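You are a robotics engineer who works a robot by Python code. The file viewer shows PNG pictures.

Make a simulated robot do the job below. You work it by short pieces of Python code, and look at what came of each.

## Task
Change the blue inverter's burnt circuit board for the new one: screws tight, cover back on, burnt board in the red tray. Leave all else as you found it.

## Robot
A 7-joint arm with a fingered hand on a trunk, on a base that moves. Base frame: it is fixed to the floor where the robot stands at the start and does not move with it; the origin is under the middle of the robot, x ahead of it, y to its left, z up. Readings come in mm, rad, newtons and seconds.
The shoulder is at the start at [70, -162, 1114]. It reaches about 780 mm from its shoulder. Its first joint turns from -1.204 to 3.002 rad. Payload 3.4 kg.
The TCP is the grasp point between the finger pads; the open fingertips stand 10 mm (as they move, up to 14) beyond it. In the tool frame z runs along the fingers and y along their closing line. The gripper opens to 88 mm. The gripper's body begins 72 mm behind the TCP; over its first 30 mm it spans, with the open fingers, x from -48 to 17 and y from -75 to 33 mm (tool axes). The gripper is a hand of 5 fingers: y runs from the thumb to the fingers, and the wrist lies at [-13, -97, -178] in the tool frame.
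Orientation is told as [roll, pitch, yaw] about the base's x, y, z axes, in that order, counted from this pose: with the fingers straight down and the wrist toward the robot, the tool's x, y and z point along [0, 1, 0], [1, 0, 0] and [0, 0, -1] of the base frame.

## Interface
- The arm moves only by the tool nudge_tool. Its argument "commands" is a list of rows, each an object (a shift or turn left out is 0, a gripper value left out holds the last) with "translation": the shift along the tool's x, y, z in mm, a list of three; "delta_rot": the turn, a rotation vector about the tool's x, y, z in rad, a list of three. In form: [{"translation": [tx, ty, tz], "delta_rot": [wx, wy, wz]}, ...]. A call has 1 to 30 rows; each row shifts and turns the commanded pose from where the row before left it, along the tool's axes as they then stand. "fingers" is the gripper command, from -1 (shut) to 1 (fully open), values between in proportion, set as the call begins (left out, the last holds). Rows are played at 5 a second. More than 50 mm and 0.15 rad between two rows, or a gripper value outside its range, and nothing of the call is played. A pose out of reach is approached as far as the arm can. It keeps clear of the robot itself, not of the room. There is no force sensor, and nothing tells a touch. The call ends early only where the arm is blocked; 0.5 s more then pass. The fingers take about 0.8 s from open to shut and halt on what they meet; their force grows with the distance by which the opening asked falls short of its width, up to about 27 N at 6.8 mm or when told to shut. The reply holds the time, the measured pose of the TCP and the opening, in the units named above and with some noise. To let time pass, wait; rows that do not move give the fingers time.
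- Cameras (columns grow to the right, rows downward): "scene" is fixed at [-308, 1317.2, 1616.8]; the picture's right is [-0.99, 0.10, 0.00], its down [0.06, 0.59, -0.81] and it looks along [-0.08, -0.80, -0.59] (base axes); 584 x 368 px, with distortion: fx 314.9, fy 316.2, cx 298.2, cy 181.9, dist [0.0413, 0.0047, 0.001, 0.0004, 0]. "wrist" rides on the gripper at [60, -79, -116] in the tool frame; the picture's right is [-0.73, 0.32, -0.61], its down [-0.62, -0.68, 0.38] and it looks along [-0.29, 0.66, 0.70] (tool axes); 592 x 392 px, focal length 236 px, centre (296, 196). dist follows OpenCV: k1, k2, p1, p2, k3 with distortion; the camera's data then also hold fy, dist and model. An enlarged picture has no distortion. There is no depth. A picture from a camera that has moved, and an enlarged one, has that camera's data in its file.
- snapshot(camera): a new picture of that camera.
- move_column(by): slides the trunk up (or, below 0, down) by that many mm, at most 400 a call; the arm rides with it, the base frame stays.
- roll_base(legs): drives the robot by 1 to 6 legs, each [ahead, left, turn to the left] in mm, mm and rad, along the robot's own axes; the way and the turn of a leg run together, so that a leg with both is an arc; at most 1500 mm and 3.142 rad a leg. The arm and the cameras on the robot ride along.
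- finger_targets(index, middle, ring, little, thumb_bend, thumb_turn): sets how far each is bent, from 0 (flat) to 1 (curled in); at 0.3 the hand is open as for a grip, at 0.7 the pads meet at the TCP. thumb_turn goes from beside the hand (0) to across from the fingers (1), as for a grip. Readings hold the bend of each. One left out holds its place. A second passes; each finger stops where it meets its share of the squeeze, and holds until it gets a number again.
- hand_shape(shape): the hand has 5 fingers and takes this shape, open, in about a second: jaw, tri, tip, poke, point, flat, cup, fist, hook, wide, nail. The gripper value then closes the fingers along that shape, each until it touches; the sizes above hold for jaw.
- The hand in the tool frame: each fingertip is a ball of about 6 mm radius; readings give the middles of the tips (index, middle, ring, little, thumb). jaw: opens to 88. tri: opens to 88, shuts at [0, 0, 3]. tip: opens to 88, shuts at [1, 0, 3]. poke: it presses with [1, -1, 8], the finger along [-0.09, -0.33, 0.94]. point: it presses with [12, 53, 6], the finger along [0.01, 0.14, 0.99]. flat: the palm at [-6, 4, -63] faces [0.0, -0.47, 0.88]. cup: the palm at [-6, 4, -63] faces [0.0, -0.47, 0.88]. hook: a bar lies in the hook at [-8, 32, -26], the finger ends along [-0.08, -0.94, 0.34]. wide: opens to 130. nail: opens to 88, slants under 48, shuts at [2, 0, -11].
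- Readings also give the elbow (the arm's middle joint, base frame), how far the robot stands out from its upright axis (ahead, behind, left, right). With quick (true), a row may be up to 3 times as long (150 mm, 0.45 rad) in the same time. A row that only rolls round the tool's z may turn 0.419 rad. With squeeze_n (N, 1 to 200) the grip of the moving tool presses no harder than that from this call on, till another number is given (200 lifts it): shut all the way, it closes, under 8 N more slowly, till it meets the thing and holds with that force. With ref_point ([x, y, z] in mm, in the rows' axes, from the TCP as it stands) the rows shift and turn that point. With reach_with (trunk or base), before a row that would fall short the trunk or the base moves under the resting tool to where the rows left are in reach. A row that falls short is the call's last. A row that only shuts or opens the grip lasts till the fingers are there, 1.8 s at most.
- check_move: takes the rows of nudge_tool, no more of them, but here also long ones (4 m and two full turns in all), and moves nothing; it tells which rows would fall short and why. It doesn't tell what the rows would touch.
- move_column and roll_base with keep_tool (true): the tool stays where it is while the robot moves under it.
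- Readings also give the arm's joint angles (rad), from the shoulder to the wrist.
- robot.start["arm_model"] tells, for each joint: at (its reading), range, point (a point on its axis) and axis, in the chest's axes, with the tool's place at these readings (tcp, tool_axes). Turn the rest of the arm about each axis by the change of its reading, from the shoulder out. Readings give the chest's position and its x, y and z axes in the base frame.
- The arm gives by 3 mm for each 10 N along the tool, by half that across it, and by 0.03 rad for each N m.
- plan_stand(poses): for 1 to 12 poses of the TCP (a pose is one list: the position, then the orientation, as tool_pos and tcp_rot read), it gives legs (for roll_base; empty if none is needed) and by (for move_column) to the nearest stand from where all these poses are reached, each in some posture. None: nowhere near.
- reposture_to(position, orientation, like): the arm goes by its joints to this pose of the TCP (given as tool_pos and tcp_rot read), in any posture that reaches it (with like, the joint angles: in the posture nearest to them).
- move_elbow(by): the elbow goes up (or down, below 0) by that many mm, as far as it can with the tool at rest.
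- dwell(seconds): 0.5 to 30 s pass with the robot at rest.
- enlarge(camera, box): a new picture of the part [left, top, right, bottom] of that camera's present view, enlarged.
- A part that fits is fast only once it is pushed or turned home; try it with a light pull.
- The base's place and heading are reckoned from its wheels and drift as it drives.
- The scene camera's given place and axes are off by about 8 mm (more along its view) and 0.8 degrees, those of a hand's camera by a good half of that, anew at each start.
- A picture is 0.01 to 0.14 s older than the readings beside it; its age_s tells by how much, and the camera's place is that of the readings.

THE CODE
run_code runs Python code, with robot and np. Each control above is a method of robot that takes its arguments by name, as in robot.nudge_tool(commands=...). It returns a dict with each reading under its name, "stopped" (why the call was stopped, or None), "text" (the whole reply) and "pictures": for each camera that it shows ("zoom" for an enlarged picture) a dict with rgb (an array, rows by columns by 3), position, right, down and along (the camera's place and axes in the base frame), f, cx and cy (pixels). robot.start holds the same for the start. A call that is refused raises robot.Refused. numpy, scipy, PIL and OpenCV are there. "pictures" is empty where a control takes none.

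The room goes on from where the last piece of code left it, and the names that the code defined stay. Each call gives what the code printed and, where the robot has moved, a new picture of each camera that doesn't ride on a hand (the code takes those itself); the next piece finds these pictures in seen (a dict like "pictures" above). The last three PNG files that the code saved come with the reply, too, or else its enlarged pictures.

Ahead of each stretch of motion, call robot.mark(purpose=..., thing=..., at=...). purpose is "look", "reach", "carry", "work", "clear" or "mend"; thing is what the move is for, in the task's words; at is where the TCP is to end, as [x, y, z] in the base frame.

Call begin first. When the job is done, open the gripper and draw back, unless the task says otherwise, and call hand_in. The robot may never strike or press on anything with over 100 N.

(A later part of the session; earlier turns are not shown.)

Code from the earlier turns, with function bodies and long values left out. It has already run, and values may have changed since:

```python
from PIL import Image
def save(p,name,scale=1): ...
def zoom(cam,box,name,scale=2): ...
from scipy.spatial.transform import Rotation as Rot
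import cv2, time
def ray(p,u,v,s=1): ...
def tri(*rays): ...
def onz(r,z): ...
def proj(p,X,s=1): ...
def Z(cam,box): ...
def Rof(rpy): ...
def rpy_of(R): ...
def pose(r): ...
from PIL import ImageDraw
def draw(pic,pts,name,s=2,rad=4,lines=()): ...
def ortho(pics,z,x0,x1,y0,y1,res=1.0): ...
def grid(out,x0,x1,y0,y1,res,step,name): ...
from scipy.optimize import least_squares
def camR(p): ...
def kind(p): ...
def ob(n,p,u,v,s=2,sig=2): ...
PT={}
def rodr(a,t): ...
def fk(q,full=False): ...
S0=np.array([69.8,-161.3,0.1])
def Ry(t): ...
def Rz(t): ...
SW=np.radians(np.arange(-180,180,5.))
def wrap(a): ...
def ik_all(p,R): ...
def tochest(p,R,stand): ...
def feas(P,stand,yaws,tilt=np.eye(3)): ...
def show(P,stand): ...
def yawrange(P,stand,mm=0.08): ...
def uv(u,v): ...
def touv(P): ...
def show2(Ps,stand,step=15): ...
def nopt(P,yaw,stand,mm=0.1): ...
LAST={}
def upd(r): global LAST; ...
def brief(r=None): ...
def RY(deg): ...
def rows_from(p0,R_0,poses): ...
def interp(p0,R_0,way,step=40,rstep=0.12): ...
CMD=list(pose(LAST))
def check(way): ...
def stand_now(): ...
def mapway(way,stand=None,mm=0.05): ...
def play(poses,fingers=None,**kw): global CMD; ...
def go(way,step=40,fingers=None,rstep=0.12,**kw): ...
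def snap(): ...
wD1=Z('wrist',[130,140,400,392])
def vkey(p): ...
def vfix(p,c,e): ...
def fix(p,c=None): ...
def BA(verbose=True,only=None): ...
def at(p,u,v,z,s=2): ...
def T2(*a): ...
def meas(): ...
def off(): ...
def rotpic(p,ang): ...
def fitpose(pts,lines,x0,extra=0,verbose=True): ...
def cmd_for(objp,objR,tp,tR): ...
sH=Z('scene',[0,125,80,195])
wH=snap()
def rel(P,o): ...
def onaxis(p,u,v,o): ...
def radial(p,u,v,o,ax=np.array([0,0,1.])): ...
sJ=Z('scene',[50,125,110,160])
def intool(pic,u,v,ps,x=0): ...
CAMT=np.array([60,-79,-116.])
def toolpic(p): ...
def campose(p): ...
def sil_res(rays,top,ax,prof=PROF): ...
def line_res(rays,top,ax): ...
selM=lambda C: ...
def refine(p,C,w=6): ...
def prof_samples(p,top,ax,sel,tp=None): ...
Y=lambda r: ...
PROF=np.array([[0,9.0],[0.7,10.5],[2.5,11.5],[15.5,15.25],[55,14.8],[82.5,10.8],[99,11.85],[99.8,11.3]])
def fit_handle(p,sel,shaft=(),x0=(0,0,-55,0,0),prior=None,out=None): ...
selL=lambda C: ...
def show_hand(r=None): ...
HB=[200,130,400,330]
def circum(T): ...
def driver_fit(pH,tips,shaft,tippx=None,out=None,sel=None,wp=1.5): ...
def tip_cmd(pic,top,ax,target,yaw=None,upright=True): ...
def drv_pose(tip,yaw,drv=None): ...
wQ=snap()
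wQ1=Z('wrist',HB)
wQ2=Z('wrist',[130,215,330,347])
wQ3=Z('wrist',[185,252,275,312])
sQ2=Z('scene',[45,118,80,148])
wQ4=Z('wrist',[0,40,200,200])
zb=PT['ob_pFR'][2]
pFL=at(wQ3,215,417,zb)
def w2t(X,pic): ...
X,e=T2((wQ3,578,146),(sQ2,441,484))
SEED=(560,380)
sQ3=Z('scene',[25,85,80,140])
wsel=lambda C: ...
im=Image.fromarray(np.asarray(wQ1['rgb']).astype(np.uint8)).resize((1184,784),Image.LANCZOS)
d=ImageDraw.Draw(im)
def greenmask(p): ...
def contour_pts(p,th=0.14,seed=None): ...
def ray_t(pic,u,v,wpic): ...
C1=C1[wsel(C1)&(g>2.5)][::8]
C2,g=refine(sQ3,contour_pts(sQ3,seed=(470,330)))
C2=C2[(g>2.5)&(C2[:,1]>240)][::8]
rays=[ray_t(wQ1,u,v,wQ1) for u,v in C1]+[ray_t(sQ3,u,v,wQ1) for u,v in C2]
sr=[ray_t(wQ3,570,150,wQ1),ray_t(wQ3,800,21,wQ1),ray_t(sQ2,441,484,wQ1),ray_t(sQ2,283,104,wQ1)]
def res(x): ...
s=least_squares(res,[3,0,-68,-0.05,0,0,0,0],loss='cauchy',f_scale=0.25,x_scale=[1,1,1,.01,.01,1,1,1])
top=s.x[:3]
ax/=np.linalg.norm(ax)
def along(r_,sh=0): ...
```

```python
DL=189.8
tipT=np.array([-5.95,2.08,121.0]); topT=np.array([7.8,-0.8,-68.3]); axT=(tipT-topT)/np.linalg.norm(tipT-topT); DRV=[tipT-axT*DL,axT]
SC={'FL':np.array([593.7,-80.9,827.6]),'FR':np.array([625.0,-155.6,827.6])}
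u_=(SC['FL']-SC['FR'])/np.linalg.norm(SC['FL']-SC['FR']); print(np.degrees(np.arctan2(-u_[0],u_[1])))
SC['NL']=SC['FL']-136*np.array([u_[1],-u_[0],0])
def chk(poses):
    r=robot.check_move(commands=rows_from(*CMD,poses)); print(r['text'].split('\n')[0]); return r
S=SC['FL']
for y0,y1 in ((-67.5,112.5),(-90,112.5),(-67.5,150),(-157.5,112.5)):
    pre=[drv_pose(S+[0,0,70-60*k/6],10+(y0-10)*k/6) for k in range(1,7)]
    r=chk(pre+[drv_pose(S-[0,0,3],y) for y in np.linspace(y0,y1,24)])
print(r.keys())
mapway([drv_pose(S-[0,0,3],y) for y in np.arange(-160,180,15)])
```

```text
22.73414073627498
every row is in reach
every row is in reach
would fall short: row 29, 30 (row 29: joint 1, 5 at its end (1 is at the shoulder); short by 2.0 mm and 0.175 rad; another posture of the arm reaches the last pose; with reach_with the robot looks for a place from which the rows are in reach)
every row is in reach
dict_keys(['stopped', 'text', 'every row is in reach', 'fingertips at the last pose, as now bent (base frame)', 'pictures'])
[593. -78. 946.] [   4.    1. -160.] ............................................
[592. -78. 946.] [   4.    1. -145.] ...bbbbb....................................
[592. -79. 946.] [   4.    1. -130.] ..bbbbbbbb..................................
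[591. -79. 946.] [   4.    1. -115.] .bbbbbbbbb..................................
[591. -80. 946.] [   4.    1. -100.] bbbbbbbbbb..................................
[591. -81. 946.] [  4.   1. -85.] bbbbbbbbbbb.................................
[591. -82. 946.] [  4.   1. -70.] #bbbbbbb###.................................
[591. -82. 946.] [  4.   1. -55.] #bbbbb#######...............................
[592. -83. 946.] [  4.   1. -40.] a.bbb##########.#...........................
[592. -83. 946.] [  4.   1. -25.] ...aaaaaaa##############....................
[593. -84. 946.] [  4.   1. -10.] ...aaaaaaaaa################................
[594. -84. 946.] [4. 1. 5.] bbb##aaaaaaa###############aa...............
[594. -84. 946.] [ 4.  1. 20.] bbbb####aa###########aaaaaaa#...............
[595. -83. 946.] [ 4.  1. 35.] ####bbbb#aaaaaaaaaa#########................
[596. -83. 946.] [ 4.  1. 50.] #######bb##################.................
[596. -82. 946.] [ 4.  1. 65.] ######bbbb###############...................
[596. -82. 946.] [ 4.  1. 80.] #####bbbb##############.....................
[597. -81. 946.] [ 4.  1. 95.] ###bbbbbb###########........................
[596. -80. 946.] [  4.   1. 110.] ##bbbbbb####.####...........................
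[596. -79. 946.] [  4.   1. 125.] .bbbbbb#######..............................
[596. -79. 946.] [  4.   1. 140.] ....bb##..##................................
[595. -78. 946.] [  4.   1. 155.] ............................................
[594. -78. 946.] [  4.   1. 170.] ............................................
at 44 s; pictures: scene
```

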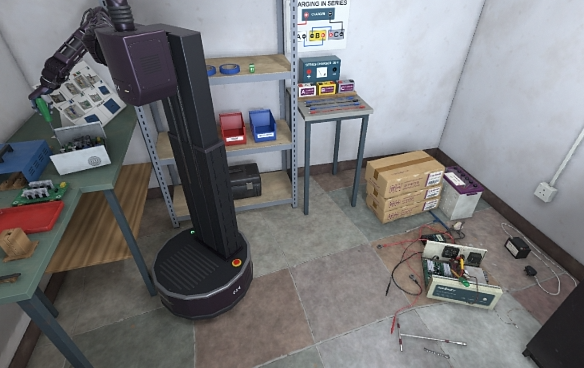

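```python
sn=stand_now()
for sw in (-170,-150,-130,-100):
    j=np.argmin(abs(np.degrees(SW)-sw)); print('swivel',sw)
    for y in np.arange(-140,150,20):
        q,m=ik_all(*tochest(*drv_pose(S-[0,0,3],y),sn)); print(y,q[1,j],'%.2f'%m[1,j],'| a',q[0,j,4:],'%.2f'%m[0,j])
q,m=ik_all(*tochest(*meas(),sn)); i=np.unravel_index(np.argmin(np.linalg.norm(q-LAST['joint angles'],axis=-1)),m.shape); print('now',i[0],np.degrees(SW[i[1]]))
```

```text
swivel -170
-140 [-1.11  2.22 -0.21  1.53 -0.82  0.96 -0.07] 0.04 | a [ 2.32 -0.96  3.07] -0.07
-120 [-1.06  2.25 -0.24  1.69 -1.13  0.85 -0.06] 0.09 | a [ 2.01 -0.85  3.08] -0.08
-100 [-1.02  2.25 -0.28  1.84 -1.53  0.79  0.02] 0.13 | a [ 1.61 -0.79 -3.12] -0.12
-80 [-0.97  2.22 -0.33  1.98 -1.98  0.79  0.1 ] 0.18 | a [ 1.17 -0.79 -3.04] -0.04
-60 [-0.91  2.16 -0.42  2.07 -2.4   0.84  0.11] 0.25 | a [ 0.74 -0.84 -3.04] -0.03
-40 [-0.78  2.07 -0.57  2.12 -2.79  0.87  0.01] 0.07 | a [ 0.35 -0.87 -3.14] -0.13
-20 [-0.59  1.99 -0.78  2.11  3.13  0.8  -0.13] -0.27 | a [-0.01 -0.8   3.01] -0.01
0 [-0.38  1.95 -1.    2.04  2.74  0.66 -0.19] 0.13 | a [-0.41 -0.66  2.95] 0.05
20 [-0.25  1.93 -1.14  1.93  2.22  0.51 -0.05] 0.58 | a [-0.92 -0.51  3.09] -0.09
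40 [-0.23  1.91 -1.17  1.79  1.53  0.47  0.32] 0.66 | a [-1.61 -0.47 -2.82] 0.18
60 [-0.32  1.88 -1.07  1.63  0.95  0.58  0.62] 0.68 | a [-2.19 -0.58 -2.52] 0.48
80 [-0.52  1.87 -0.87  1.48  0.59  0.76  0.7 ] 0.63 | a [-2.55 -0.76 -2.44] 0.31
100 [-0.77  1.87 -0.61  1.34  0.36  0.94  0.66] 0.38 | a [-2.79 -0.94 -2.48] 0.08
120 [-1.    1.91 -0.38  1.23  0.17  1.09  0.55] 0.16 | a [-2.97 -1.09 -2.6 ] -0.11
140 [-1.13  1.97 -0.24  1.18 -0.    1.18  0.4 ] 0.02 | a [ 3.14 -1.18 -2.74] -0.28
swivel -150
-140 [-1.07  1.99  0.02  1.53 -1.13  1.17  0.09] 0.09 | a [ 2.01 -1.17 -3.05] -0.05
-120 [-1.    2.01 -0.05  1.69 -1.4   1.12  0.04] 0.15 | a [ 1.74 -1.12 -3.1 ] -0.10
-100 [-0.92  2.   -0.13  1.84 -1.71  1.09  0.  ] 0.23 | a [ 1.44 -1.09 -3.14] -0.14
-80 [-0.82  1.96 -0.24  1.98 -2.04  1.08 -0.06] 0.33 | a [ 1.1  -1.08  3.08] -0.08
-60 [-0.65  1.9  -0.44  2.07 -2.38  1.06 -0.18] 0.35 | a [ 0.76 -1.06  2.96] 0.04
-40 [-0.32  1.85 -0.79  2.12 -2.7   0.99 -0.37] 0.17 | a [ 0.44 -0.99  2.78] 0.23
-20 [ 0.12  1.84 -1.25  2.11 -2.98  0.83 -0.57] -0.12 | a [ 0.16 -0.83  2.57] 0.40
0 [ 0.43  1.86 -1.56  2.04  3.03  0.58 -0.72] -0.16 | a [-0.12 -0.58  2.42] 0.47
20 [ 0.57  1.88 -1.69  1.93  2.59  0.3  -0.63] 0.27 | a [-0.55 -0.3   2.51] 0.49
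40 [ 0.59  1.87 -1.7   1.79  1.14  0.19  0.53] 0.70 | a [-2.01 -0.19 -2.61] 0.39
60 [ 0.51  1.83 -1.61  1.63  0.32  0.42  1.08] 0.74 | a [-2.82 -0.42 -2.06] 0.04
80 [ 0.3   1.77 -1.39  1.48  0.07  0.68  1.06] 0.74 | a [-3.07 -0.68 -2.08] -0.20
100 [-0.16  1.72 -0.92  1.34 -0.08  0.91  0.95] 0.51 | a [ 3.06 -0.91 -2.2 ] -0.20
120 [-0.73  1.74 -0.34  1.23 -0.22  1.09  0.79] 0.32 | a [ 2.92 -1.09 -2.35] -0.06
140 [-1.06  1.79 -0.01  1.18 -0.36  1.22  0.62] 0.09 | a [ 2.78 -1.22 -2.52] 0.09
swivel -130
-140 [-1.23  1.78  0.45  1.53 -1.39  1.42  0.18] -0.08 | a [ 1.75 -1.42 -2.97] -0.08
-120 [-1.1   1.77  0.3   1.69 -1.62  1.4   0.06] 0.02 | a [ 1.53 -1.4  -3.08] -0.08
-100 [-0.91  1.75  0.1   1.84 -1.87  1.38 -0.06] 0.04 | a [ 1.27 -1.38  3.08] -0.07
-80 [-0.56  1.7  -0.28  1.98 -2.14  1.35 -0.22] 0.07 | a [ 1.   -1.35  2.92] 0.07
-60 [ 0.25  1.69 -1.11  2.07 -2.42  1.28 -0.43] 0.13 | a [ 0.72 -1.28  2.71] 0.13
-40 [ 0.94  1.76 -1.82  2.12 -2.67  1.14 -0.7 ] 0.19 | a [ 0.47 -1.14  2.44] 0.27
-20 [ 1.18  1.86 -2.06  2.11 -2.85  0.9  -0.99] 0.02 | a [ 0.29 -0.9   2.15] 0.40
0 [ 1.26  1.94 -2.13  2.04 -2.92  0.59 -1.3 ] -0.06 | a [ 0.22 -0.59  1.84] 0.44
20 [ 1.29  1.98 -2.14  1.93 -2.75  0.27 -1.78] 0.11 | a [ 0.39 -0.27  1.36] 0.43
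40 [ 1.3   1.96 -2.13  1.79 -1.03  0.16  2.52] 0.44 | a [ 2.11 -0.16 -0.63] 0.44
60 [ 1.31  1.9  -2.12  1.63 -0.5   0.44  1.74] 0.45 | a [ 2.64 -0.44 -1.4 ] 0.22
80 [ 1.32  1.81 -2.11  1.48 -0.46  0.73  1.45] 0.45 | a [ 2.68 -0.73 -1.69] 0.18
100 [ 1.33  1.71 -2.11  1.34 -0.5   0.98  1.22] 0.44 | a [ 2.64 -0.98 -1.92] 0.23
120 [ 1.26  1.61 -2.03  1.23 -0.59  1.18  1.01] 0.24 | a [ 2.55 -1.18 -2.13] 0.24
140 [ 1.58  1.52 -2.35  1.18 -0.7   1.32  0.8 ] 0.09 | a [ 2.44 -1.32 -2.34] 0.09
swivel -100
-140 [ 0.05  1.36 -0.44  1.53 -1.74  1.81  0.18] -0.39 | a [ 1.4  -1.81 -2.96] -0.39
-120 [-0.13  1.37 -0.29  1.69 -1.94  1.81 -0.02] -0.39 | a [ 1.2  -1.81  3.12] -0.39
-100 [-0.41  1.35 -0.04  1.84 -2.15  1.78 -0.25] -0.37 | a [ 0.99 -1.78  2.89] -0.37
-80 [-0.71  1.3   0.22  1.98 -2.37  1.71 -0.52] -0.29 | a [ 0.77 -1.71  2.63] -0.29
-60 [-0.95  1.21  0.43  2.07 -2.58  1.57 -0.82] -0.16 | a [ 0.57 -1.57  2.32] -0.16
-40 [-1.1   1.1   0.58  2.12 -2.72  1.35 -1.16] 0.06 | a [ 0.42 -1.35  1.98] 0.06
-20 [ 1.96  2.15 -2.46  2.11 -2.74  1.07 -1.53] 0.10 | a [ 0.4  -1.07  1.61] 0.10
0 [ 1.91  2.22 -2.38  2.04 -2.59  0.78 -2.  ] 0.18 | a [ 0.55 -0.78  1.14] 0.18
20 [ 1.9   2.23 -2.33  1.93 -2.18  0.58 -2.67] 0.23 | a [ 0.96 -0.58  0.48] 0.23
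40 [ 1.92  2.2  -2.31  1.79 -1.61  0.59  2.81] 0.19 | a [ 1.54 -0.59 -0.33] 0.25
60 [ 1.97  2.12 -2.33  1.63 -1.23  0.76  2.21] 0.24 | a [ 1.91 -0.76 -0.93] 0.24
80 [ 2.06  2.03 -2.4   1.48 -1.07  0.99  1.81] 0.16 | a [ 2.07 -0.99 -1.33] 0.16
100 [-0.93  1.21  0.6   1.34 -1.03  1.22  1.5 ] 0.20 | a [ 2.11 -1.22 -1.64] 0.20
120 [-0.68  1.28  0.36  1.23 -1.06  1.42  1.24] -0.00 | a [ 2.08 -1.42 -1.91] -0.00
140 [-0.37  1.33  0.04  1.18 -1.15  1.57  0.99] -0.16 | a [ 1.99 -1.57 -2.15] -0.16
now 1 -115.0
at 44 s; pictures: none, as the robot has not moved
```

```python
def fkw(q,stand=None,full=False):
    x,y,th,h=stand or stand_now(); o=fk(np.array(q),True); M=Rz(th); t=np.array([x,y,h])
    if full: return M@o[0]+t,M@o[1],o[2]@M.T+t
    return M@o[0]+t,M@o[1]
def ikq(ps,br,sw,stand=None):
    q,m=ik_all(*tochest(*ps,stand or stand_now())); j=np.argmin(abs(np.degrees(SW)-sw)); return q[br,j],m[br,j]
for sw in (-120,-115,-110):
    print(sw)
    for y in (-67.5,-50,-30,0,22,45,70,90,112.5): print(y,*ikq(drv_pose(S-[0,0,3],y),0,sw))
q0=np.array(LAST['joint angles'])
for y1 in (10,-30):
    q1,m=ikq(drv_pose(S+[0,0,110],y1),0,-115); print(q1,m)
    for t in np.linspace(0,1,13):
        p_,R_,J=fkw(q0+(q1-q0)*t,full=True); print('%.2f'%t,'tcp',p_.round(),'tip',(p_+R_@tipT).round(),'cam',(p_+R_@CAMT).round(),'elbow',J[3].round())
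```

```text
-120
-67.5 [ 1.38  1.66 -2.12  2.04  0.78 -1.43  2.68] -0.012160549779876462
-50 [ 1.5   1.76 -2.25  2.1   0.57 -1.31  2.44] 0.10343369765951316
-30 [ 1.53  1.89 -2.29  2.12  0.39 -1.09  2.13] 0.2744824888473487
0 [ 1.53  2.03 -2.27  2.04  0.36 -0.64  1.58] 0.29155827940501977
22 [ 1.54  2.06 -2.25  1.92  0.79 -0.33  0.83] 0.3174165466051453
45 [ 1.55  2.02 -2.24  1.75  2.   -0.34 -0.66] 0.33038664204822643
70 [ 1.61  1.92 -2.26  1.55  2.41 -0.66 -1.38] 0.3060807655646367
90 [ 1.7   1.83 -2.34  1.4   2.46 -0.92 -1.68] 0.23009565755269845
112.5 [ 1.95  1.72 -2.58  1.26  2.41 -1.17 -1.96] -0.010453963159306578
-115
-67.5 [ 1.84  1.71 -2.52  2.04  0.75 -1.48  2.62] -0.06677270320227557
-50 [ 1.73  1.81 -2.43  2.1   0.55 -1.35  2.37] 0.0606925533603202
-30 [ 1.68  1.94 -2.38  2.12  0.4  -1.12  2.05] 0.18313048271223353
0 [ 1.65  2.07 -2.32  2.04  0.42 -0.67  1.46] 0.24653782683587044
22 [ 1.64  2.1  -2.28  1.92  0.89 -0.39  0.68] 0.283289323099861
45 [ 1.66  2.06 -2.27  1.75  1.88 -0.41 -0.59] 0.29702384888103905
70 [ 1.72  1.96 -2.3   1.55  2.3  -0.71 -1.3 ] 0.26304307582417286
90 [ 1.83  1.86 -2.39  1.4   2.36 -0.96 -1.62] 0.17081138588590195
112.5 [-1.05  1.39  0.49  1.26  2.33 -1.21 -1.91] 0.10501841732726125
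-110
-67.5 [-1.09  1.38  0.46  2.04  0.71 -1.53  2.56] -0.11955929452741265
-50 [ 1.9   1.86 -2.54  2.1   0.53 -1.39  2.3 ] 0.01921301576623713
-30 [ 1.8   1.99 -2.44  2.12  0.4  -1.16  1.96] 0.12142337660075553
0 [ 1.74  2.12 -2.35  2.04  0.47 -0.71  1.35] 0.21495232032483136
22 [ 1.74  2.14 -2.31  1.92  0.95 -0.45  0.57] 0.2597803348060359
45 [ 1.76  2.1  -2.29  1.75  1.79 -0.48 -0.55] 0.2743348262665317
70 [ 1.83  2.   -2.33  1.55  2.19 -0.76 -1.24] 0.2342305518597949
90 [ 1.94  1.9  -2.43  1.4   2.27 -1.01 -1.57] 0.13383200876440027
112.5 [-0.94  1.34  0.46  1.26  2.25 -1.25 -1.87] 0.1596439853806615
[ 1.2   2.2  -1.7   2.17  0.97 -0.59  1.  ] 0.338962929610394
0.00 tcp [ 593.  -82. 1020.] tip [601. -80. 899.] cam [ 501.  -45. 1135.] elbow [ 326. -267. 1334.]
0.08 tcp [ 579.  -45. 1028.] tip [571.   3. 917.] cam [ 519.  -34. 1168.] elbow [ 326. -267. 1336.]
0.17 tcp [ 577.  -13. 1050.] tip [570.  73. 965.] cam [ 545.  -41. 1196.] elbow [ 325. -267. 1338.]
0.25 tcp [ 587.    8. 1078.] tip [ 597.  118. 1028.] cam [ 571.  -63. 1212.] elbow [ 325. -267. 1340.]
0.33 tcp [ 606.   14. 1105.] tip [ 646.  127. 1089.] cam [ 590.  -93. 1212.] elbow [ 324. -267. 1342.]
0.42 tcp [ 628.    6. 1125.] tip [ 702.  103. 1131.] cam [ 595. -124. 1197.] elbow [ 324. -267. 1344.]
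0.50 tcp [ 649.  -12. 1136.] tip [ 751.   52. 1147.] cam [ 586. -145. 1174.] elbow [ 323. -267. 1346.]
0.58 tcp [ 663.  -36. 1134.] tip [ 781.  -10. 1132.] cam [ 566. -152. 1150.] elbow [ 323. -267. 1348.]
0.67 tcp [ 667.  -60. 1123.] tip [ 785.  -68. 1094.] cam [ 539. -143. 1134.] elbow [ 322. -267. 1350.]
0.75 tcp [ 661.  -79. 1106.] tip [ 760. -109. 1044.] cam [ 515. -120. 1129.] elbow [ 322. -266. 1352.]
0.83 tcp [ 644.  -90. 1087.] tip [ 713. -125.  994.] cam [ 501.  -92. 1138.] elbow [ 321. -266. 1354.]
0.92 tcp [ 621.  -91. 1070.] tip [ 654. -114.  956.] cam [ 498.  -65. 1157.] elbow [ 321. -266. 1356.]
1.00 tcp [ 594.  -84. 1059.] tip [594. -81. 938.] cam [ 509.  -47. 1180.] elbow [ 320. -266. 1359.]
[ 1.09  2.06 -1.58  2.31  0.73 -1.16  1.94] 0.20010823250107412
0.00 tcp [ 593.  -82. 1020.] tip [601. -80. 899.] cam [ 501.  -45. 1135.] elbow [ 326. -267. 1334.]
0.08 tcp [ 581.  -28. 1036.] tip [574.  28. 929.] cam [ 520.  -27. 1176.] elbow [ 330. -266. 1336.]
0.17 tcp [ 581.   15. 1068.] tip [578. 112. 996.] cam [ 548.  -32. 1209.] elbow [ 333. -265. 1339.]
0.25 tcp [ 595.   40. 1106.] tip [ 612.  157. 1079.] cam [ 575.  -54. 1225.] elbow [ 336. -263. 1342.]
0.33 tcp [ 618.   46. 1141.] tip [ 669.  156. 1151.] cam [ 592.  -82. 1219.] elbow [ 339. -262. 1344.]
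0.42 tcp [ 644.   36. 1163.] tip [ 730.  116. 1193.] cam [ 594. -105. 1196.] elbow [ 342. -260. 1346.]
0.50 tcp [ 665.   15. 1171.] tip [ 778.   53. 1195.] cam [ 580. -111. 1167.] elbow [ 346. -259. 1349.]
0.58 tcp [ 679.  -11. 1164.] tip [ 800.  -13. 1163.] cam [ 557. -100. 1143.] elbow [ 349. -257. 1351.]
0.67 tcp [ 681.  -35. 1146.] tip [ 791.  -66. 1108.] cam [ 534.  -73. 1133.] elbow [ 352. -256. 1353.]
0.75 tcp [ 672.  -54. 1123.] tip [ 757.  -96. 1048.] cam [ 520.  -42. 1139.] elbow [ 355. -254. 1355.]
0.83 tcp [ 653.  -68. 1099.] tip [ 706. -104.  996.] cam [ 521.  -14. 1154.] elbow [ 359. -252. 1356.]
0.92 tcp [ 626.  -77. 1077.] tip [649. -96. 959.] cam [ 533.    0. 1170.] elbow [ 362. -250. 1358.]
1.00 tcp [ 592.  -83. 1059.] tip [594. -81. 938.] cam [ 551.   -0. 1180.] elbow [ 365. -248. 1360.]
at 44 s; pictures: none, as the robot has not moved
```

```python
from scipy import ndimage
ys=np.arange(-130,215,5.)
def amap(P,stand,mm=0.06):
    M=[];Q=[]
    for y in ys:
        q,m=ik_all(*tochest(*drv_pose(P,y),stand))
        if q is None: M.append(np.zeros(len(SW),bool)); continue
        M.append((m[0]>mm)&(q[0,:,0]>0.0)&(q[0,:,5]<-0.2)&(q[0,:,4]>-0.8))
    return np.array(M)
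for h in (1250,1300,1350,1400,1440):
    out=[]
    for P in [SC['FL'],SC['FR'],SC['NL'],PT['sh1'],PT['sh2'],PT['sh3']]:
        M=amap(P,(sn[0],sn[1],sn[2],h)); L,n=ndimage.label(M)
        if n==0: out.append(None); continue
        k=np.argmax([(L==i+1).any(1).sum() for i in range(n)])+1; yy=ys[(L==k).any(1)]; out.append((int(yy.min()),int(yy.max())))
    print(h,out)
for h in (1300,1380):
  Ms=[amap(SC[k],(sn[0],sn[1],sn[2],h)) for k in ('FL','FR','NL')]
  for i in range(0,len(ys),3): print(f'{ys[i]:5.0f}',' | '.join(''.join('a' if c else '.' for c in M[i][:44]) for M in Ms))
```

```text
1250 [(-70, 135), (-100, 105), (35, 210), (-75, 55), (-60, 20), (-75, 40)]
1300 [(-65, 125), (-100, 85), (-55, 210), (-115, 15), (-75, 40), (-75, 30)]
1350 [(-75, 20), (-80, 40), (25, 210), (-80, 55), (-95, 25), (-85, 35)]
1400 [(-75, 15), (-85, 25), (-100, -15), (-105, 40), (-80, 10), (-100, 20)]
1440 [(-90, 15), (-95, 25), (-100, 0), (-90, 25), (-55, -10), (-80, 5)]
 -130 ............................................ | ............................................ | ........aa..................................
 -115 ............................................ | ............................................ | ........a...................................
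 -100 ............................................ | ..........a................................. | .......aa...................................
  -85 ............................................ | .........aaa................................ | ......a.....................................
  -70 ............................................ | ........aaaaaa.............................. | ............................................
  -55 .........aaa................................ | ......aaaaaaaaaaa........................... | ......aa....................................
  -40 ........aaaaaaaa............................ | .....aaaaaaaaaaaaaaa........................ | ...aaaaaaaaaaaa.............................
  -25 ......aaaaaaaaaaaa.......................... | ....aaaaaaaaaaaaaaaa........................ | .aaaaaaaaaaaa...............................
  -10 .....aaaaaaaaaaaaaaa........................ | ...aaaaaaaaaaaaaaaaa........................ | aaaaaaaaaaaa................................
    5 ....aaaaaaaaaaaaaaaa........................ | .....aa..aaaaaaaaaaa........................ | .aaaaaaaaaaa................................
   20 .....aaaaaaaaaaaaaaa........................ | ...........aaaaaaaaaa....................... | ......aa..aa................................
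   35 ...........aaaaaaaaa........................ | ..........aaaaaaaaaaa....................... | ...........aa...............................
   50 .........aaaaaaaaaaaa....................... | ..........aaaaaaaaaaa....................... | .........aaaaa..............................
   65 ..........aaaaaaaaaaa....................... | ..........aaaaaaaaaa........................ | ........aaaaaaaa............................
   80 ..........aaaaaaaa.......................... | ..........aaaaa............................. | ........aaaaaaaaaa..........................
   95 .........aaaaaaa............................ | ............................................ | .......aaaaaaaaaaaa.........................
  110 ........aaaaa............................... | ............................................ | ......aaaaaaaaaaa...........................
  125 ..........aa................................ | ............................................ | .....aaaaaaaaaa.............................
  140 ............................................ | ............................................ | ....aaaaaaaaaa..............................
  155 ............................................ | ............................................ | .....aaaaaaaa...............................
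  170 ............................................ | ............................................ | ......aaaaaa................................
  185 ............................................ | ............................................ | .......aaaa.................................
  200 ............................................ | ............................................ | .......aaaa.................................
 -130 ............................................ | ............................................ | ........a...................................
 -115 ............................................ | .......aaaaa................................ | ............................................
 -100 ............................................ | ........aaaa................................ | .......a....................................
  -85 ...........a................................ | ........aa.................................. | ......a..................................aaa
  -70 .........aaa.............................aaa | ........a.............................aaaaaa | ......................................aa..aa
  -55 .........a............................aaaaaa | .......a...........................aaaaaaaaa | .....................................aa.aaaa
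  -40 ........a............................aaaaaaa | ......aa............................aaaaaaaa | .....................................aaaaaaa
  -25 .......a.............................aaaaaaa | .....aa.............................aaaaaaaa | ....................................aa......
  -10 ......a.............................aaaaaa.. | ....aaa.............................aaaaa... | ............................................
    5 .....aa..................................... | .....a...................................... | ............................................
   20 .....aa..................................... | ............................................ | ............................................
   35 ............................................ | ............................................ | ............................................
   50 ............................................ | ............................................ | .............aa.............................
   65 ............................................ | ............................................ | ..............aa............................
   80 ............................................ | ............................................ | ..............aaa...........................
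   95 ............................................ | .........aaa................................ | ...............aaa..........................
  110 ........aa.................................. | ............................................ | ............................................
  125 .......aaaaaa............................... | ............................................ | .....a......................................
  140 ......aaaaaa................................ | ............................................ | .....a......................................
  155 .....aaaaa.................................. | ............................................ | ......a.....................................
  170 ......aaa................................... | ............................................ | .......a....................................
  185 ......aaa................................... | ............................................ | ............................................
  200 .........a.................................. | ............................................ | ............................................
at 44 s; pictures: none, as the robot has not moved
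```

```python
for h in (1200,1250):
  Ms=[amap(P,(sn[0],sn[1],sn[2],h)) for P in (SC['FL'],SC['FR'],SC['NL'],PT['sh3'])]
  for i in range(0,len(ys),3): print(f'{ys[i]:5.0f}',' | '.join(''.join('a' if c else '.' for c in M[i][:30]) for M in Ms))
```

```text
-130 .............................. | .............................. | ......aaa..................... | ..............................
 -115 .............................. | .............................. | aa....a....................... | ..............................
 -100 .............................. | a........a.................... | .............................. | ..............................
  -85 .............................. | aa.....aaaa................... | .............................. | ..............................
  -70 .........aa................... | aa....aaaaaaa................. | .............................. | ..........aaaaa...............
  -55 ........aaaa.................. | .....aaaaaaaaaa............... | .............................. | ........aaaaaaaaaa............
  -40 ......aaaaaaaaa............... | ....aaaaaaaaaaaaaa............ | .............................. | .......aaaaaaaaaaaaaa.........
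  -25 .....aaaaaaaaaaaaa............ | ...aaaaaaaaaaaaaaaaaaa........ | .............................. | ......aaaaaaaaaaaaaaaa........
  -10 ....aaaaaaaaaaaaaaaaaa........ | ....aaaaaaaaaaaaaaaaaaa....... | .............................. | .......aaaaaaaaaaaaaaaa.......
    5 ....aaaaaaaaaaaaaaaaaaa....... | .........aaaaaaaaaaaaaa....... | ....aaa....................... | ........aaaaaaaaaaaaaaa.......
   20 .........aaaaaaaaaaaaaa....... | .........aaaaaaaaaaaaaa....... | .............................. | .........aaaaaaaaaaaaaa.......
   35 ..........aaaaaaaaaaaaa....... | .........aaaaaaaaaaaaaaa...... | .............................. | ..........aaaaaaaaaaaa........
   50 .........aaaaaaaaaaaaaa....... | ..........aaaaaaaaaaaaa....... | .........aa................... | ...........aaaaaaa............
   65 ..........aaaaaaaaaaaaa....... | ..........aaaaaaaaaaa......... | .........aaaaa................ | ..............................
   80 ..........aaaaaaaaaaa......... | ..........aaaaaaaa............ | .........aaaaaaaaa............ | ..............................
   95 ..........aaaaaaaa............ | ..........aaa................. | ........aaaaaaaaaa............ | ..............................
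  110 .........aaaaaa............... | .............................. | .......aaaaaaaaa.............. | ..............................
  125 ........aaaa.................. | .............................. | ......aaaaaaaa................ | ..............................
  140 .............................. | .............................. | .....aaaaaaa.................. | ..............................
  155 .............................. | .............................. | ....aaaaaaa................... | ..............................
  170 .............................. | .............................. | .....aaaaa.................... | ..............................
  185 .............................. | .............................. | .....aaaaa.................... | ..............................
  200 .............................. | .............................. | ......aaa..................... | ..............................
 -130 .............................. | .............................. | .......aaa.................... | ..............................
 -115 .............................. | .............................. | .......aa..................... | ..............................
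 -100 .............................. | .........a.................... | .......a...................... | ..............................
  -85 .............................. | ........aaa................... | .............................. | .............a................
  -70 ..........a................... | .......aaaaaa................. | .............................. | ...........aaaa...............
  -55 .........aaa.................. | ......aaaaaaaaaa.............. | .............................. | .........aaaaaaa..............
  -40 .......aaaaaaaa............... | .....aaaaaaaaaaaaaaa.......... | .............................. | ........aaaaaaaaaa............
  -25 ......aaaaaaaaaaaaaa.......... | ....aaaaaaaaaaaaaaaaaa........ | .............................. | .......aaaaaaaaaaaa...........
  -10 .....aaaaaaaaaaaaaaaa......... | ....aaaaaaaaaaaaaaaaaa........ | aaaaaaaaaaa................... | ........aaaaaaaaaaaa..........
    5 ....aaaaaaaaaaaaaaaaa......... | .........aaaaaaaaaaaaa........ | ..aaaaaaaa.................... | .........aaaaaaaaaaa..........
   20 .....aaaaaaaaaaaaaaaa......... | ..........aaaaaaaaaaaa........ | .............................. | .........aaaaaaaaaa...........
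   35 ...........aaaaaaaaaaa........ | ..........aaaaaaaaaaaa........ | ..........a................... | ...........aaaa...............
   50 .........aaaaaaaaaaaaa........ | ..........aaaaaaaaaaaaa....... | .........aaaa................. | ..............................
   65 ..........aaaaaaaaaaaa........ | ..........aaaaaaaaaaaa........ | ........aaaaaaa............... | ..............................
   80 ..........aaaaaaaaaaaa........ | ..........aaaaaaaaa........... | ........aaaaaaaaaa............ | ..............................
   95 .........aaaaaaaaaa........... | .........aaaaa................ | .......aaaaaaaaaaa............ | ..............................
  110 .........aaaaaaa.............. | .............................. | .......aaaaaaaaa.............. | ..............................
  125 .........aaaa................. | .............................. | .....aaaaaaaaaa............... | ..............................
  140 .............................. | .............................. | ....aaaaaaaaa................. | ..............................
  155 .............................. | .............................. | .....aaaaaaa.................. | ..............................
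  170 .............................. | .............................. | .....aaaaaa................... | ..............................
  185 .............................. | .............................. | ......aaaaa................... | ..............................
  200 .............................. | .............................. | .......aaa.................... | ..............................
at 44 s; pictures: none, as the robot has not moved
```

```python
robot.mark(purpose='reach',thing='far left screw',at=[592,-82,946])
r=go([(CMD[0]+[0,0,48],CMD[1])],step=25)
ps=drv_pose(S+[0,0,120],-40); q1,m=ikq(ps,0,-130); print(q1,m)
r=upd(robot.reposture_to(position=ps[0].tolist(),orientation=rpy_of(ps[1]).tolist(),like=q1.tolist())); print(r['text'])
CMD=[ps[0].copy(),ps[1].copy()]
wR=snap(); save(wR,'w.png',2); wR1=Z('wrist',HB); save(wR1,'z1.png',2)
```

```text
t 45.4 pos [593.2, -83.0, 1066.1] err [ 0.23 -0.84 -2.95] [ 0.11 -0.47  0.1 ] w 10.7 q [1.152, 2.236, -1.681, 2.224, -2.32, 0.55, -2.005] h 1301.7
[ 0.53  2.09 -1.18  2.32  0.82 -1.1   2.29] 0.1906256582400072
Traceback (most recent call last):
  File "code59", line 5, in <module>
    r=upd(robot.reposture_to(position=ps[0].tolist(),orientation=rpy_of(ps[1]).tolist(),like=q1.tolist())); print(r['text'])
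          ~~~~~~~~~~~~~~~~~~^^^^^^^^^^^^^^^^^^^^^^^^^^^^^^^^^^^^^^^^^^^^^^^^^^^^^^^^^^^^^^^^^^^^^^^^^^^^^
Refused: it found no way there; nothing moved
at 45 s; pictures: scene
```

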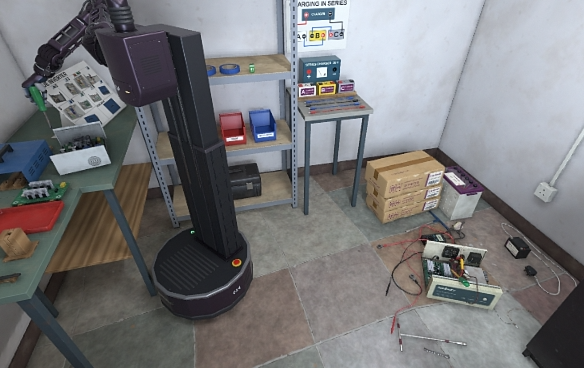

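```python
q0=np.array(LAST['joint angles'])
def swing(q1):
    P=np.array([(lambda p_,R_:np.r_[p_,p_+R_@tipT])(*fkw(q0+(q1-q0)*t)) for t in np.linspace(0,1,25)])
    return np.linalg.norm(P[:,:3]-np.linspace(P[0,:3],P[-1,:3],25),axis=1).max().round(),P[:,5].min().round(),P[:,3].max().round(),P[:,4].min().round()
cands=[(-20,-120),(0,-115),(10,-115),(25,-110),(45,-110)]
for y,sw in [(-40,-130)]+cands:
    ps=drv_pose(S+[0,0,120],y); q1,m=ikq(ps,0,sw); print(y,q1,round(m,2),swing(q1))
for y,sw in cands:
    ps=drv_pose(S+[0,0,120],y); q1,m=ikq(ps,0,sw)
    try:
        r=upd(robot.reposture_to(position=ps[0].tolist(),orientation=rpy_of(ps[1]).tolist(),like=q1.tolist())); print(r['text']); CMD=[ps[0].copy(),ps[1].copy()]; break
    except robot.Refused as e: print(y,e)
wR1=Z('wrist',HB); save(wR1,'z1.png',2)
```

```text
-40 [ 0.53  2.09 -1.18  2.32  0.82 -1.1   2.29] 0.19 (np.float64(170.0), np.float64(947.0), np.float64(792.0), np.float64(-88.0))
-20 [ 0.96  2.14 -1.5   2.31  0.74 -0.95  1.81] 0.2 (np.float64(162.0), np.float64(947.0), np.float64(790.0), np.float64(-106.0))
0 [ 1.15  2.21 -1.63  2.24  0.86 -0.72  1.28] 0.27 (np.float64(147.0), np.float64(947.0), np.float64(790.0), np.float64(-122.0))
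10 [ 1.17  2.22 -1.65  2.19  1.02 -0.59  0.97] 0.33 (np.float64(138.0), np.float64(947.0), np.float64(790.0), np.float64(-127.0))
25 [ 1.29  2.23 -1.69  2.09  1.42 -0.56  0.33] 0.33 (np.float64(144.0), np.float64(947.0), np.float64(806.0), np.float64(-149.0))
45 [ 1.29  2.19 -1.68  1.94  1.96 -0.62 -0.46] 0.38 (np.float64(153.0), np.float64(947.0), np.float64(828.0), np.float64(-181.0))
-20 it found no way there; nothing moved
0 it found no way there; nothing moved
10 it found no way there; nothing moved
25 it found no way there; nothing moved
45 it found no way there; nothing moved
at 45 s; pictures: scene, z1.png
```

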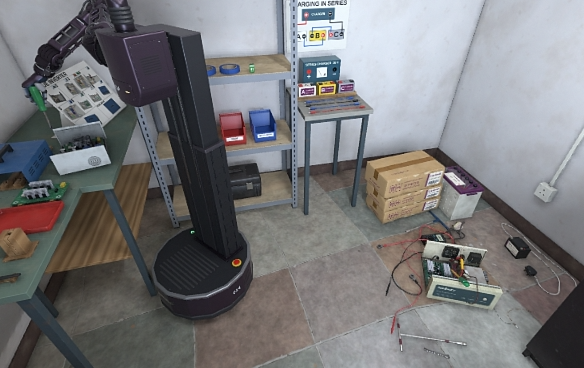

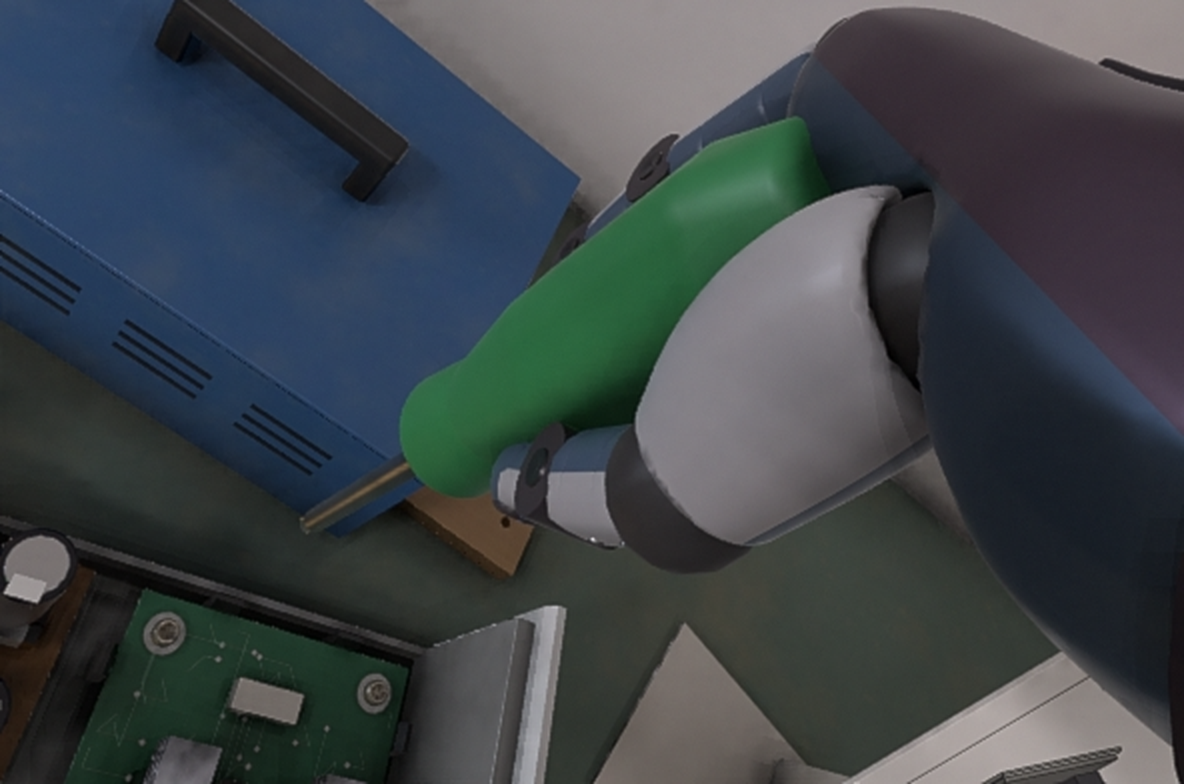

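```python
def arc(P,y0,y1,n,z0=0,z1=0): return [drv_pose(P+[0,0,z0+(z1-z0)*k/n],y0+(y1-y0)*k/n) for k in range(1,n+1)]
for k in ('FL','FR','NL'):
    P=SC[k]; print(k)
    for ya,yb in ((-150,25),(-247,-67),(-337,-67),(-157,112)):
        print(ya,yb,end=' '); chk([drv_pose(P+[0,0,110],10)]+arc(P,10,ya,13,110,20)+[drv_pose(P,ya)]+arc(P,ya,yb,13))
for h in (1200,1250,1300):
    print(h)
    for y in np.arange(-360,40,30.):
        out=[]
        for k in ('FL','FR','NL'):
            q,m=ik_all(*tochest(*drv_pose(SC[k],y),(sn[0],sn[1],sn[2],h)))
            idx=list(range(-6,0))+list(range(0,18))
            out.append(''.join('b' if m[1,j]>0.05 else '.' for j in idx))
        print(f'{y:5.0f}',' | '.join(out))
```

```text
FL
-150 25 every row is in reach
-247 -67 every row is in reach
-337 -67 would fall short: row 23, 24, 25, 26, 27, 28 (row 23: joint 3, 6 at its end (1 is at the shoulder); short by 2.0 mm and 0.052 rad; another posture of the arm reaches the last pose; with reach_with the robot looks for a place from which the rows are in reach)
-157 112 every row is in reach
FR
-150 25 every row is in reach
-247 -67 would fall short: row 12, 13, 14, 15, 16, 17, 18, 19, 20, 21, 22, 23, 24 (row 12: joint 1, 6 at its end (1 is at the shoulder); short by 7.0 mm and 0.279 rad; another posture of the arm reaches the last pose; with reach_with the robot looks for a place from which the rows are in reach)
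-337 -67 would fall short: row 9, 10, 11, 20, 21, 22, 23, 24, 25, 26, 27 (row 9: joint 1, 6 at its end (1 is at the shoulder); short by 4.0 mm and 0.244 rad; another posture of the arm reaches the last pose; with reach_with the robot looks for a place from which the rows are in reach)
-157 112 would fall short: row 15, 28 (row 15: joint 1 at its end (1 is at the shoulder); short by 7.0 mm and 0.0 rad; another posture of the arm reaches the last pose; with reach_with the robot looks for a place from which the rows are in reach)
NL
-150 25 would fall short: row 4, 5, 6, 7, 8, 9, 10, 11, 22, 23, 24, 25, 26, 27, 28 (row 4: joint 2, 4 at its end (1 is at the shoulder); short by 7.0 mm and 0.227 rad; another posture of the arm reaches the last pose; with reach_with the robot looks for a place from which the rows are in reach)
-247 -67 would fall short: row 3, 4, 5, 6, 7, 8, 9 (row 3: joint 2, 4, 5 at its end (1 is at the shoulder); short by 6.0 mm and 0.314 rad; another posture of the arm reaches the last pose; with reach_with the robot looks for a place from which the rows are in reach)
-337 -67 would fall short: row 2, 3, 4, 5, 6, 7, 8 (row 2: joint 2, 4, 5 at its end (1 is at the shoulder); short by 2.0 mm and 0.105 rad; another posture of the arm reaches the last pose; with reach_with the robot looks for a place from which the rows are in reach)
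-157 112 would fall short: row 3, 4, 5, 6, 7, 8, 9, 10, 11, 12, 20, 21, 22, 23, 24, 25, 26, 27 (row 3: joint 2, 4, 5 at its end (1 is at the shoulder); short by 2.0 mm and 0.052 rad; another posture of the arm reaches the last pose; with reach_with the robot looks for a place from which the rows are in reach)
1200
 -360 bbbbbbbbb.....bbbbbbbbbb | bbbbbbbbbbbb.bbbbbbbbbbb | ........................
 -330 bbbbbbbbbbbbbbb......... | bbbbbbbbbbbbbbbbbbbbbbbb | bbbbbbbbbbbbbb..........
 -300 bbbbbbbbbbbbbbbbbbbbbbbb | bbbbbbbbbbbbbbbbbbbbbbbb | bbbbbbbbbbbbbbbbbbb.....
 -270 bbbbbbbbbbbbbbbbbbbbbbbb | ...bbbbbbbbbbbbbbbbbb... | bbbbbbbbbbbbbbbbbbbbbbbb
 -240 ..bbbbbbbbbbbbbbbbb..... | ........................ | bbbbbbbbbbbbbbbbbbbb....
 -210 ..bbbbbbbbbbb........... | ........................ | bbbbbbbbbbbbbbbbb.......
 -180 bbbbbbbbbbbb............ | ........................ | bbbbbbbbbbbbbbbb........
 -150 bbbbbbbbbbbbb........... | bbbbbbbbbbbb............ | bbbbbbbbbbbbbbb.........
 -120 bbbbb.bbbbbbbbb......... | bbbbbbbbbbbbbbb......... | bbbbbbbbbbbbbbb.........
  -90 bbbbbbbbbbbbbbbb........ | bbbbbbbbbbbbbbbbb....... | ........................
  -60 ..bbbbbbbbbbbbbbbb...... | ...bbbbbbbbbbbbbbbbb.... | ........................
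  -30 bb.......bbbbbbbbbbbbbb. | bbbbb.....bbbbbbbbbbbbbb | ........................
    0 bbbbbbbbb.....bbbbbbbbbb | bbbbbbbbbbbb.bbbbbbbbbbb | ........................
   30 bbbbbbbbbbbbbbb......... | bbbbbbbbbbbbbbbbbbbbbbbb | bbbbbbbbbbbbbb..........
1250
 -360 bbbbbbbbb.......bbbbbbbb | bbbbbbbbbbbb..bbbbbbbbbb | bbbbbbbbbbbb............
 -330 bbbbbbbbbbbbbbbbbbbb.... | bbbbbbbbbbbbbbbbbbbbbbbb | bbbbbbbbbbbbbbbbb.......
 -300 bbbbbbbbbbbbbbbbbbbbbbbb | bbbbbbbbbbbbbbbbbbbbbbbb | bbbbbbbbbbbbbbbbbbbbb...
 -270 bbbbbbbbbbbbbbbbbbbbbbbb | ..bbbbbbbbbbbbbbbbbbbb.. | bbbbbbbbbbbbbbbbbbbbbbbb
 -240 bbbbbbbbbbbbbbbbbbbb.... | ........................ | bbbbbbbbbbbbbbbbbbbbb...
 -210 bbbbbbbbbbbbbbb......... | ........................ | bbbbbbbbbbbbbbbbbb......
 -180 bbbbbbbbbbbbbb.......... | .bb..................... | bbbbbbbbbbbbbbbbb.......
 -150 bbbbbbbbbbbbbb.......... | bbbbbbbbbbbbb........... | bbbbbbbbbbbbbbbb........
 -120 bbb..bbbbbbbbbb......... | bbbbbbbbbbbbbbb......... | bbbbbbbbbbbbbbb.........
  -90 bbb..bbbbbbbbbbb........ | bbbbbbbbbbbbbbbbb....... | bbbbbbbbbbbbbb..........
  -60 .bbbbbbbbbbbbbbbbb...... | ...bbbbbbbbbbbbbbbbbb... | ........................
  -30 ...........bbbbbbbbbbbbb | bbbb.......bbbbbbbbbbbbb | ........................
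    0 bbbbbbbbb.......bbbbbbbb | bbbbbbbbbbbb..bbbbbbbbbb | bbbbbbbbbbbb............
   30 bbbbbbbbbbbbbbbbbbbb.... | bbbbbbbbbbbbbbbbbbbbbbbb | bbbbbbbbbbbbbbbbb.......
1300
 -360 bbbbbbbbbb........bbbbbb | bbbbbbbbbbbb...bbbbbbbbb | bbbbbbbbbbbbb...........
 -330 bbbbbbbbbbbbbb.bbbbb.... | bbbbbbbbbbbbbbbbbbbbbbbb | bbbbbbbbbbbbbb.b........
 -300 bbbbbbbbbbbbbbbbbbbbbbbb | bbbbbbbbbbbbbbbbbbbbbbbb | bbbbbbbbbbbbbbbbbbbbb...
 -270 bbbbbbbbbbbbbbbbbbbbbbbb | ......bbbbbbbbbb...bbbb. | bbbbbbbbbbbbbbbbbbbbbbbb
 -240 bb...bbbbbbbbbbbbb.bb... | ........................ | bbbbbbbbbbbbbbbbbbbbbb..
 -210 b........bbbbbb......... | ........................ | bbbbbbbbbbbbbbbbbbb.....
 -180 ........................ | ........................ | bbbbbbbbbbbbbbbbbb......
 -150 ........bbbbbbb......... | ........................ | bbbbbbbbbbbbbbbbb.......
 -120 ......bbbbbbbbbb........ | b....bbbbbbbbbbb........ | b..bbbbbbbbbbbbb........
  -90 .....bbbbbbbbbbb........ | bb.bbbbbbbbbbbbbbb...... | ...bbbbbbbbbbb..........
  -60 ....bbbbbbbbbbbbbb...... | ..bbbbbbbbbbbbbbbbbbbb.. | ...........bbb..........
  -30 .............bbbbbbbbbbb | bb...........bbbbbbbbbbb | ........................
    0 bbbbbbbbbb........bbbbbb | bbbbbbbbbbbb...bbbbbbbbb | bbbbbbbbbbbbb...........
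   30 bbbbbbbbbbbbbb.bbbbb.... | bbbbbbbbbbbbbbbbbbbbbbbb | bbbbbbbbbbbbbb.b........
at 45 s; pictures: scene
```

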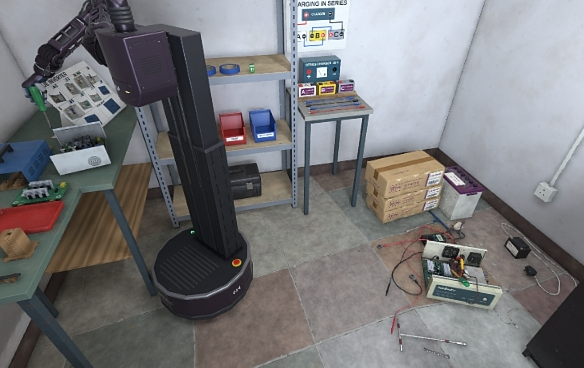

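```python
done=False
for P,y,sw in [((594,-81,1000),10,-115),((600,-40,1010),0,-115),((620,-20,1030),0,-115),((620,-60,1000),30,-125),((600,-81,990),-10,-130),((640,-40,1060),10,-115)]:
    ps=drv_pose(P,y); q1,m=ikq(ps,0,sw); print(P,y,q1,round(m,2),swing(q1))
    if m<0.08: continue
    try:
        r=upd(robot.reposture_to(position=ps[0].tolist(),orientation=rpy_of(ps[1]).tolist(),like=q1.tolist())); print(r['text']); CMD=[ps[0].copy(),ps[1].copy()]; done=True; break
    except robot.Refused as e: print(e)
print(done)
```

```text
(594, -81, 1000) 10 [ 1.03  2.3  -1.42  2.2   1.27 -0.61  0.84] 0.26 (np.float64(142.0), np.float64(947.0), np.float64(798.0), np.float64(-140.0))
it found no way there; nothing moved
(600, -40, 1010) 0 [ 0.91  2.21 -1.24  2.3   1.07 -0.81  1.32] 0.21 (np.float64(160.0), np.float64(947.0), np.float64(801.0), np.float64(-86.0))
it found no way there; nothing moved
(620, -20, 1030) 0 [ 0.78  2.17 -1.05  2.24  1.17 -0.84  1.32] 0.27 (np.float64(164.0), np.float64(947.0), np.float64(818.0), np.float64(-80.0))
it found no way there; nothing moved
(620, -60, 1000) 30 [ 0.76  2.23 -1.3   2.01  1.93 -0.39  0.02] 0.34 (np.float64(119.0), np.float64(947.0), np.float64(811.0), np.float64(-132.0))
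it found no way there; nothing moved
(600, -81, 990) -10 [ 0.67  2.29 -1.28  2.28  0.88 -0.65  1.66] 0.23 (np.float64(127.0), np.float64(947.0), np.float64(776.0), np.float64(-114.0))
it found no way there; nothing moved
(640, -40, 1060) 10 [ 0.78  2.22 -1.03  2.08  1.51 -0.71  0.82] 0.34 (np.float64(154.0), np.float64(947.0), np.float64(838.0), np.float64(-123.0))
it found no way there; nothing moved
False
at 45 s; pictures: scene
```

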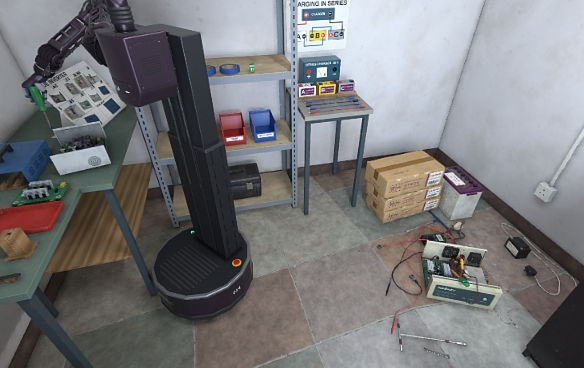

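```python
def jac(q):
    p_,R_,P,Ax=fk(q,True); return p_,R_,np.vstack([np.cross(Ax,p_-P).T/1000,Ax.T])
def swivel(q):
    _,_,P,_=fk(np.array(q),True); n=P[5]-S0; n/=np.linalg.norm(n); a=np.array([0,0,-1.]); a-=n*(a@n); a/=np.linalg.norm(a); e=P[3]-S0
    return np.degrees(np.arctan2(e@np.cross(n,a),e@a))
def sim_seg(q,qb,n=40,W=np.ones(7)):
    pa,Ra=fk(q);pb,Rb=fk(qb); rv=Rot.from_matrix(Rb@Ra.T).as_rotvec(); q=np.array(q)
    for k in range(1,n+1):
        pt=pa+(pb-pa)*k/n; Rt=Rot.from_rotvec(rv*k/n).as_matrix()@Ra
        for _ in range(2):
            p_,R_,J=jac(q); e=np.r_[(pt-p_)/1000,Rot.from_matrix(Rt@R_.T).as_rotvec()]
            q=q+(J.T/W[:,None])@np.linalg.solve((J/W)@J.T+1e-9*np.eye(6),e)
    return q
segs=[([1.95,0.885,-2.318,2.224,-2.354,1.189,-1.25],[1.761,1.567,-2.192,2.32,-2.55,1.093,-1.688]),
([1.761,1.567,-2.192,2.32,-2.55,1.093,-1.688],[1.468,2.26,-2.213,2.194,-2.653,0.449,-2.157]),
([1.468,2.26,-2.213,2.194,-2.653,0.449,-2.157],[1.71,2.299,-2.452,2.143,-2.765,0.492,-2.196]),
([1.709,2.299,-2.45,2.145,-2.768,0.49,-2.199],[1.616,2.306,-2.344,2.201,-2.693,0.497,-2.22]),
([1.246,1.424,-1.834,1.461,-2.276,0.55,-1.991],[1.477,1.059,-1.735,1.546,-2.231,1.014,-1.927]),
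([1.299,0.665,-1.766,1.005,-2.222,0.787,-1.944],[1.473,0.766,-1.735,1.196,-2.149,0.974,-2.005]),
([1.36,0.766,-1.733,1.187,-2.293,0.84,-1.855],[1.307,2.164,-1.923,2.166,-2.546,0.541,-1.888]),
([1.307,2.164,-1.923,2.166,-2.546,0.541,-1.888],[1.152,2.236,-1.681,2.224,-2.32,0.55,-2.005])]
for a,b in segs:
    q=sim_seg(np.array(a),np.array(b)); print(round(swivel(a)),round(swivel(b)),round(swivel(q)),q-b)
```

```text
-116 -104 -104 [ 0.33 -0.   -0.33  0.   -0.   -0.    0.  ]
-104 -120 -120 [ 0.  0. -0.  0.  0.  0. -0.]
-120 -115 -117 [-0.03 -0.02  0.   -0.   -0.04 -0.01  0.06]
-115 -116 -117 [-0.01 -0.01  0.   -0.   -0.01 -0.    0.02]
-116 -99 -99 [-0.01  0.    0.02  0.   -0.    0.01 -0.01]
-104 -99 -100 [ 0. -0. -0. -0.  0. -0.  0.]
-101 -117 -122 [-0.11 -0.02  0.05 -0.   -0.08 -0.04  0.13]
-117 -117 -117 [-0.01 -0.    0.    0.   -0.01 -0.01  0.01]
at 45 s; pictures: none, as the robot has not moved
```

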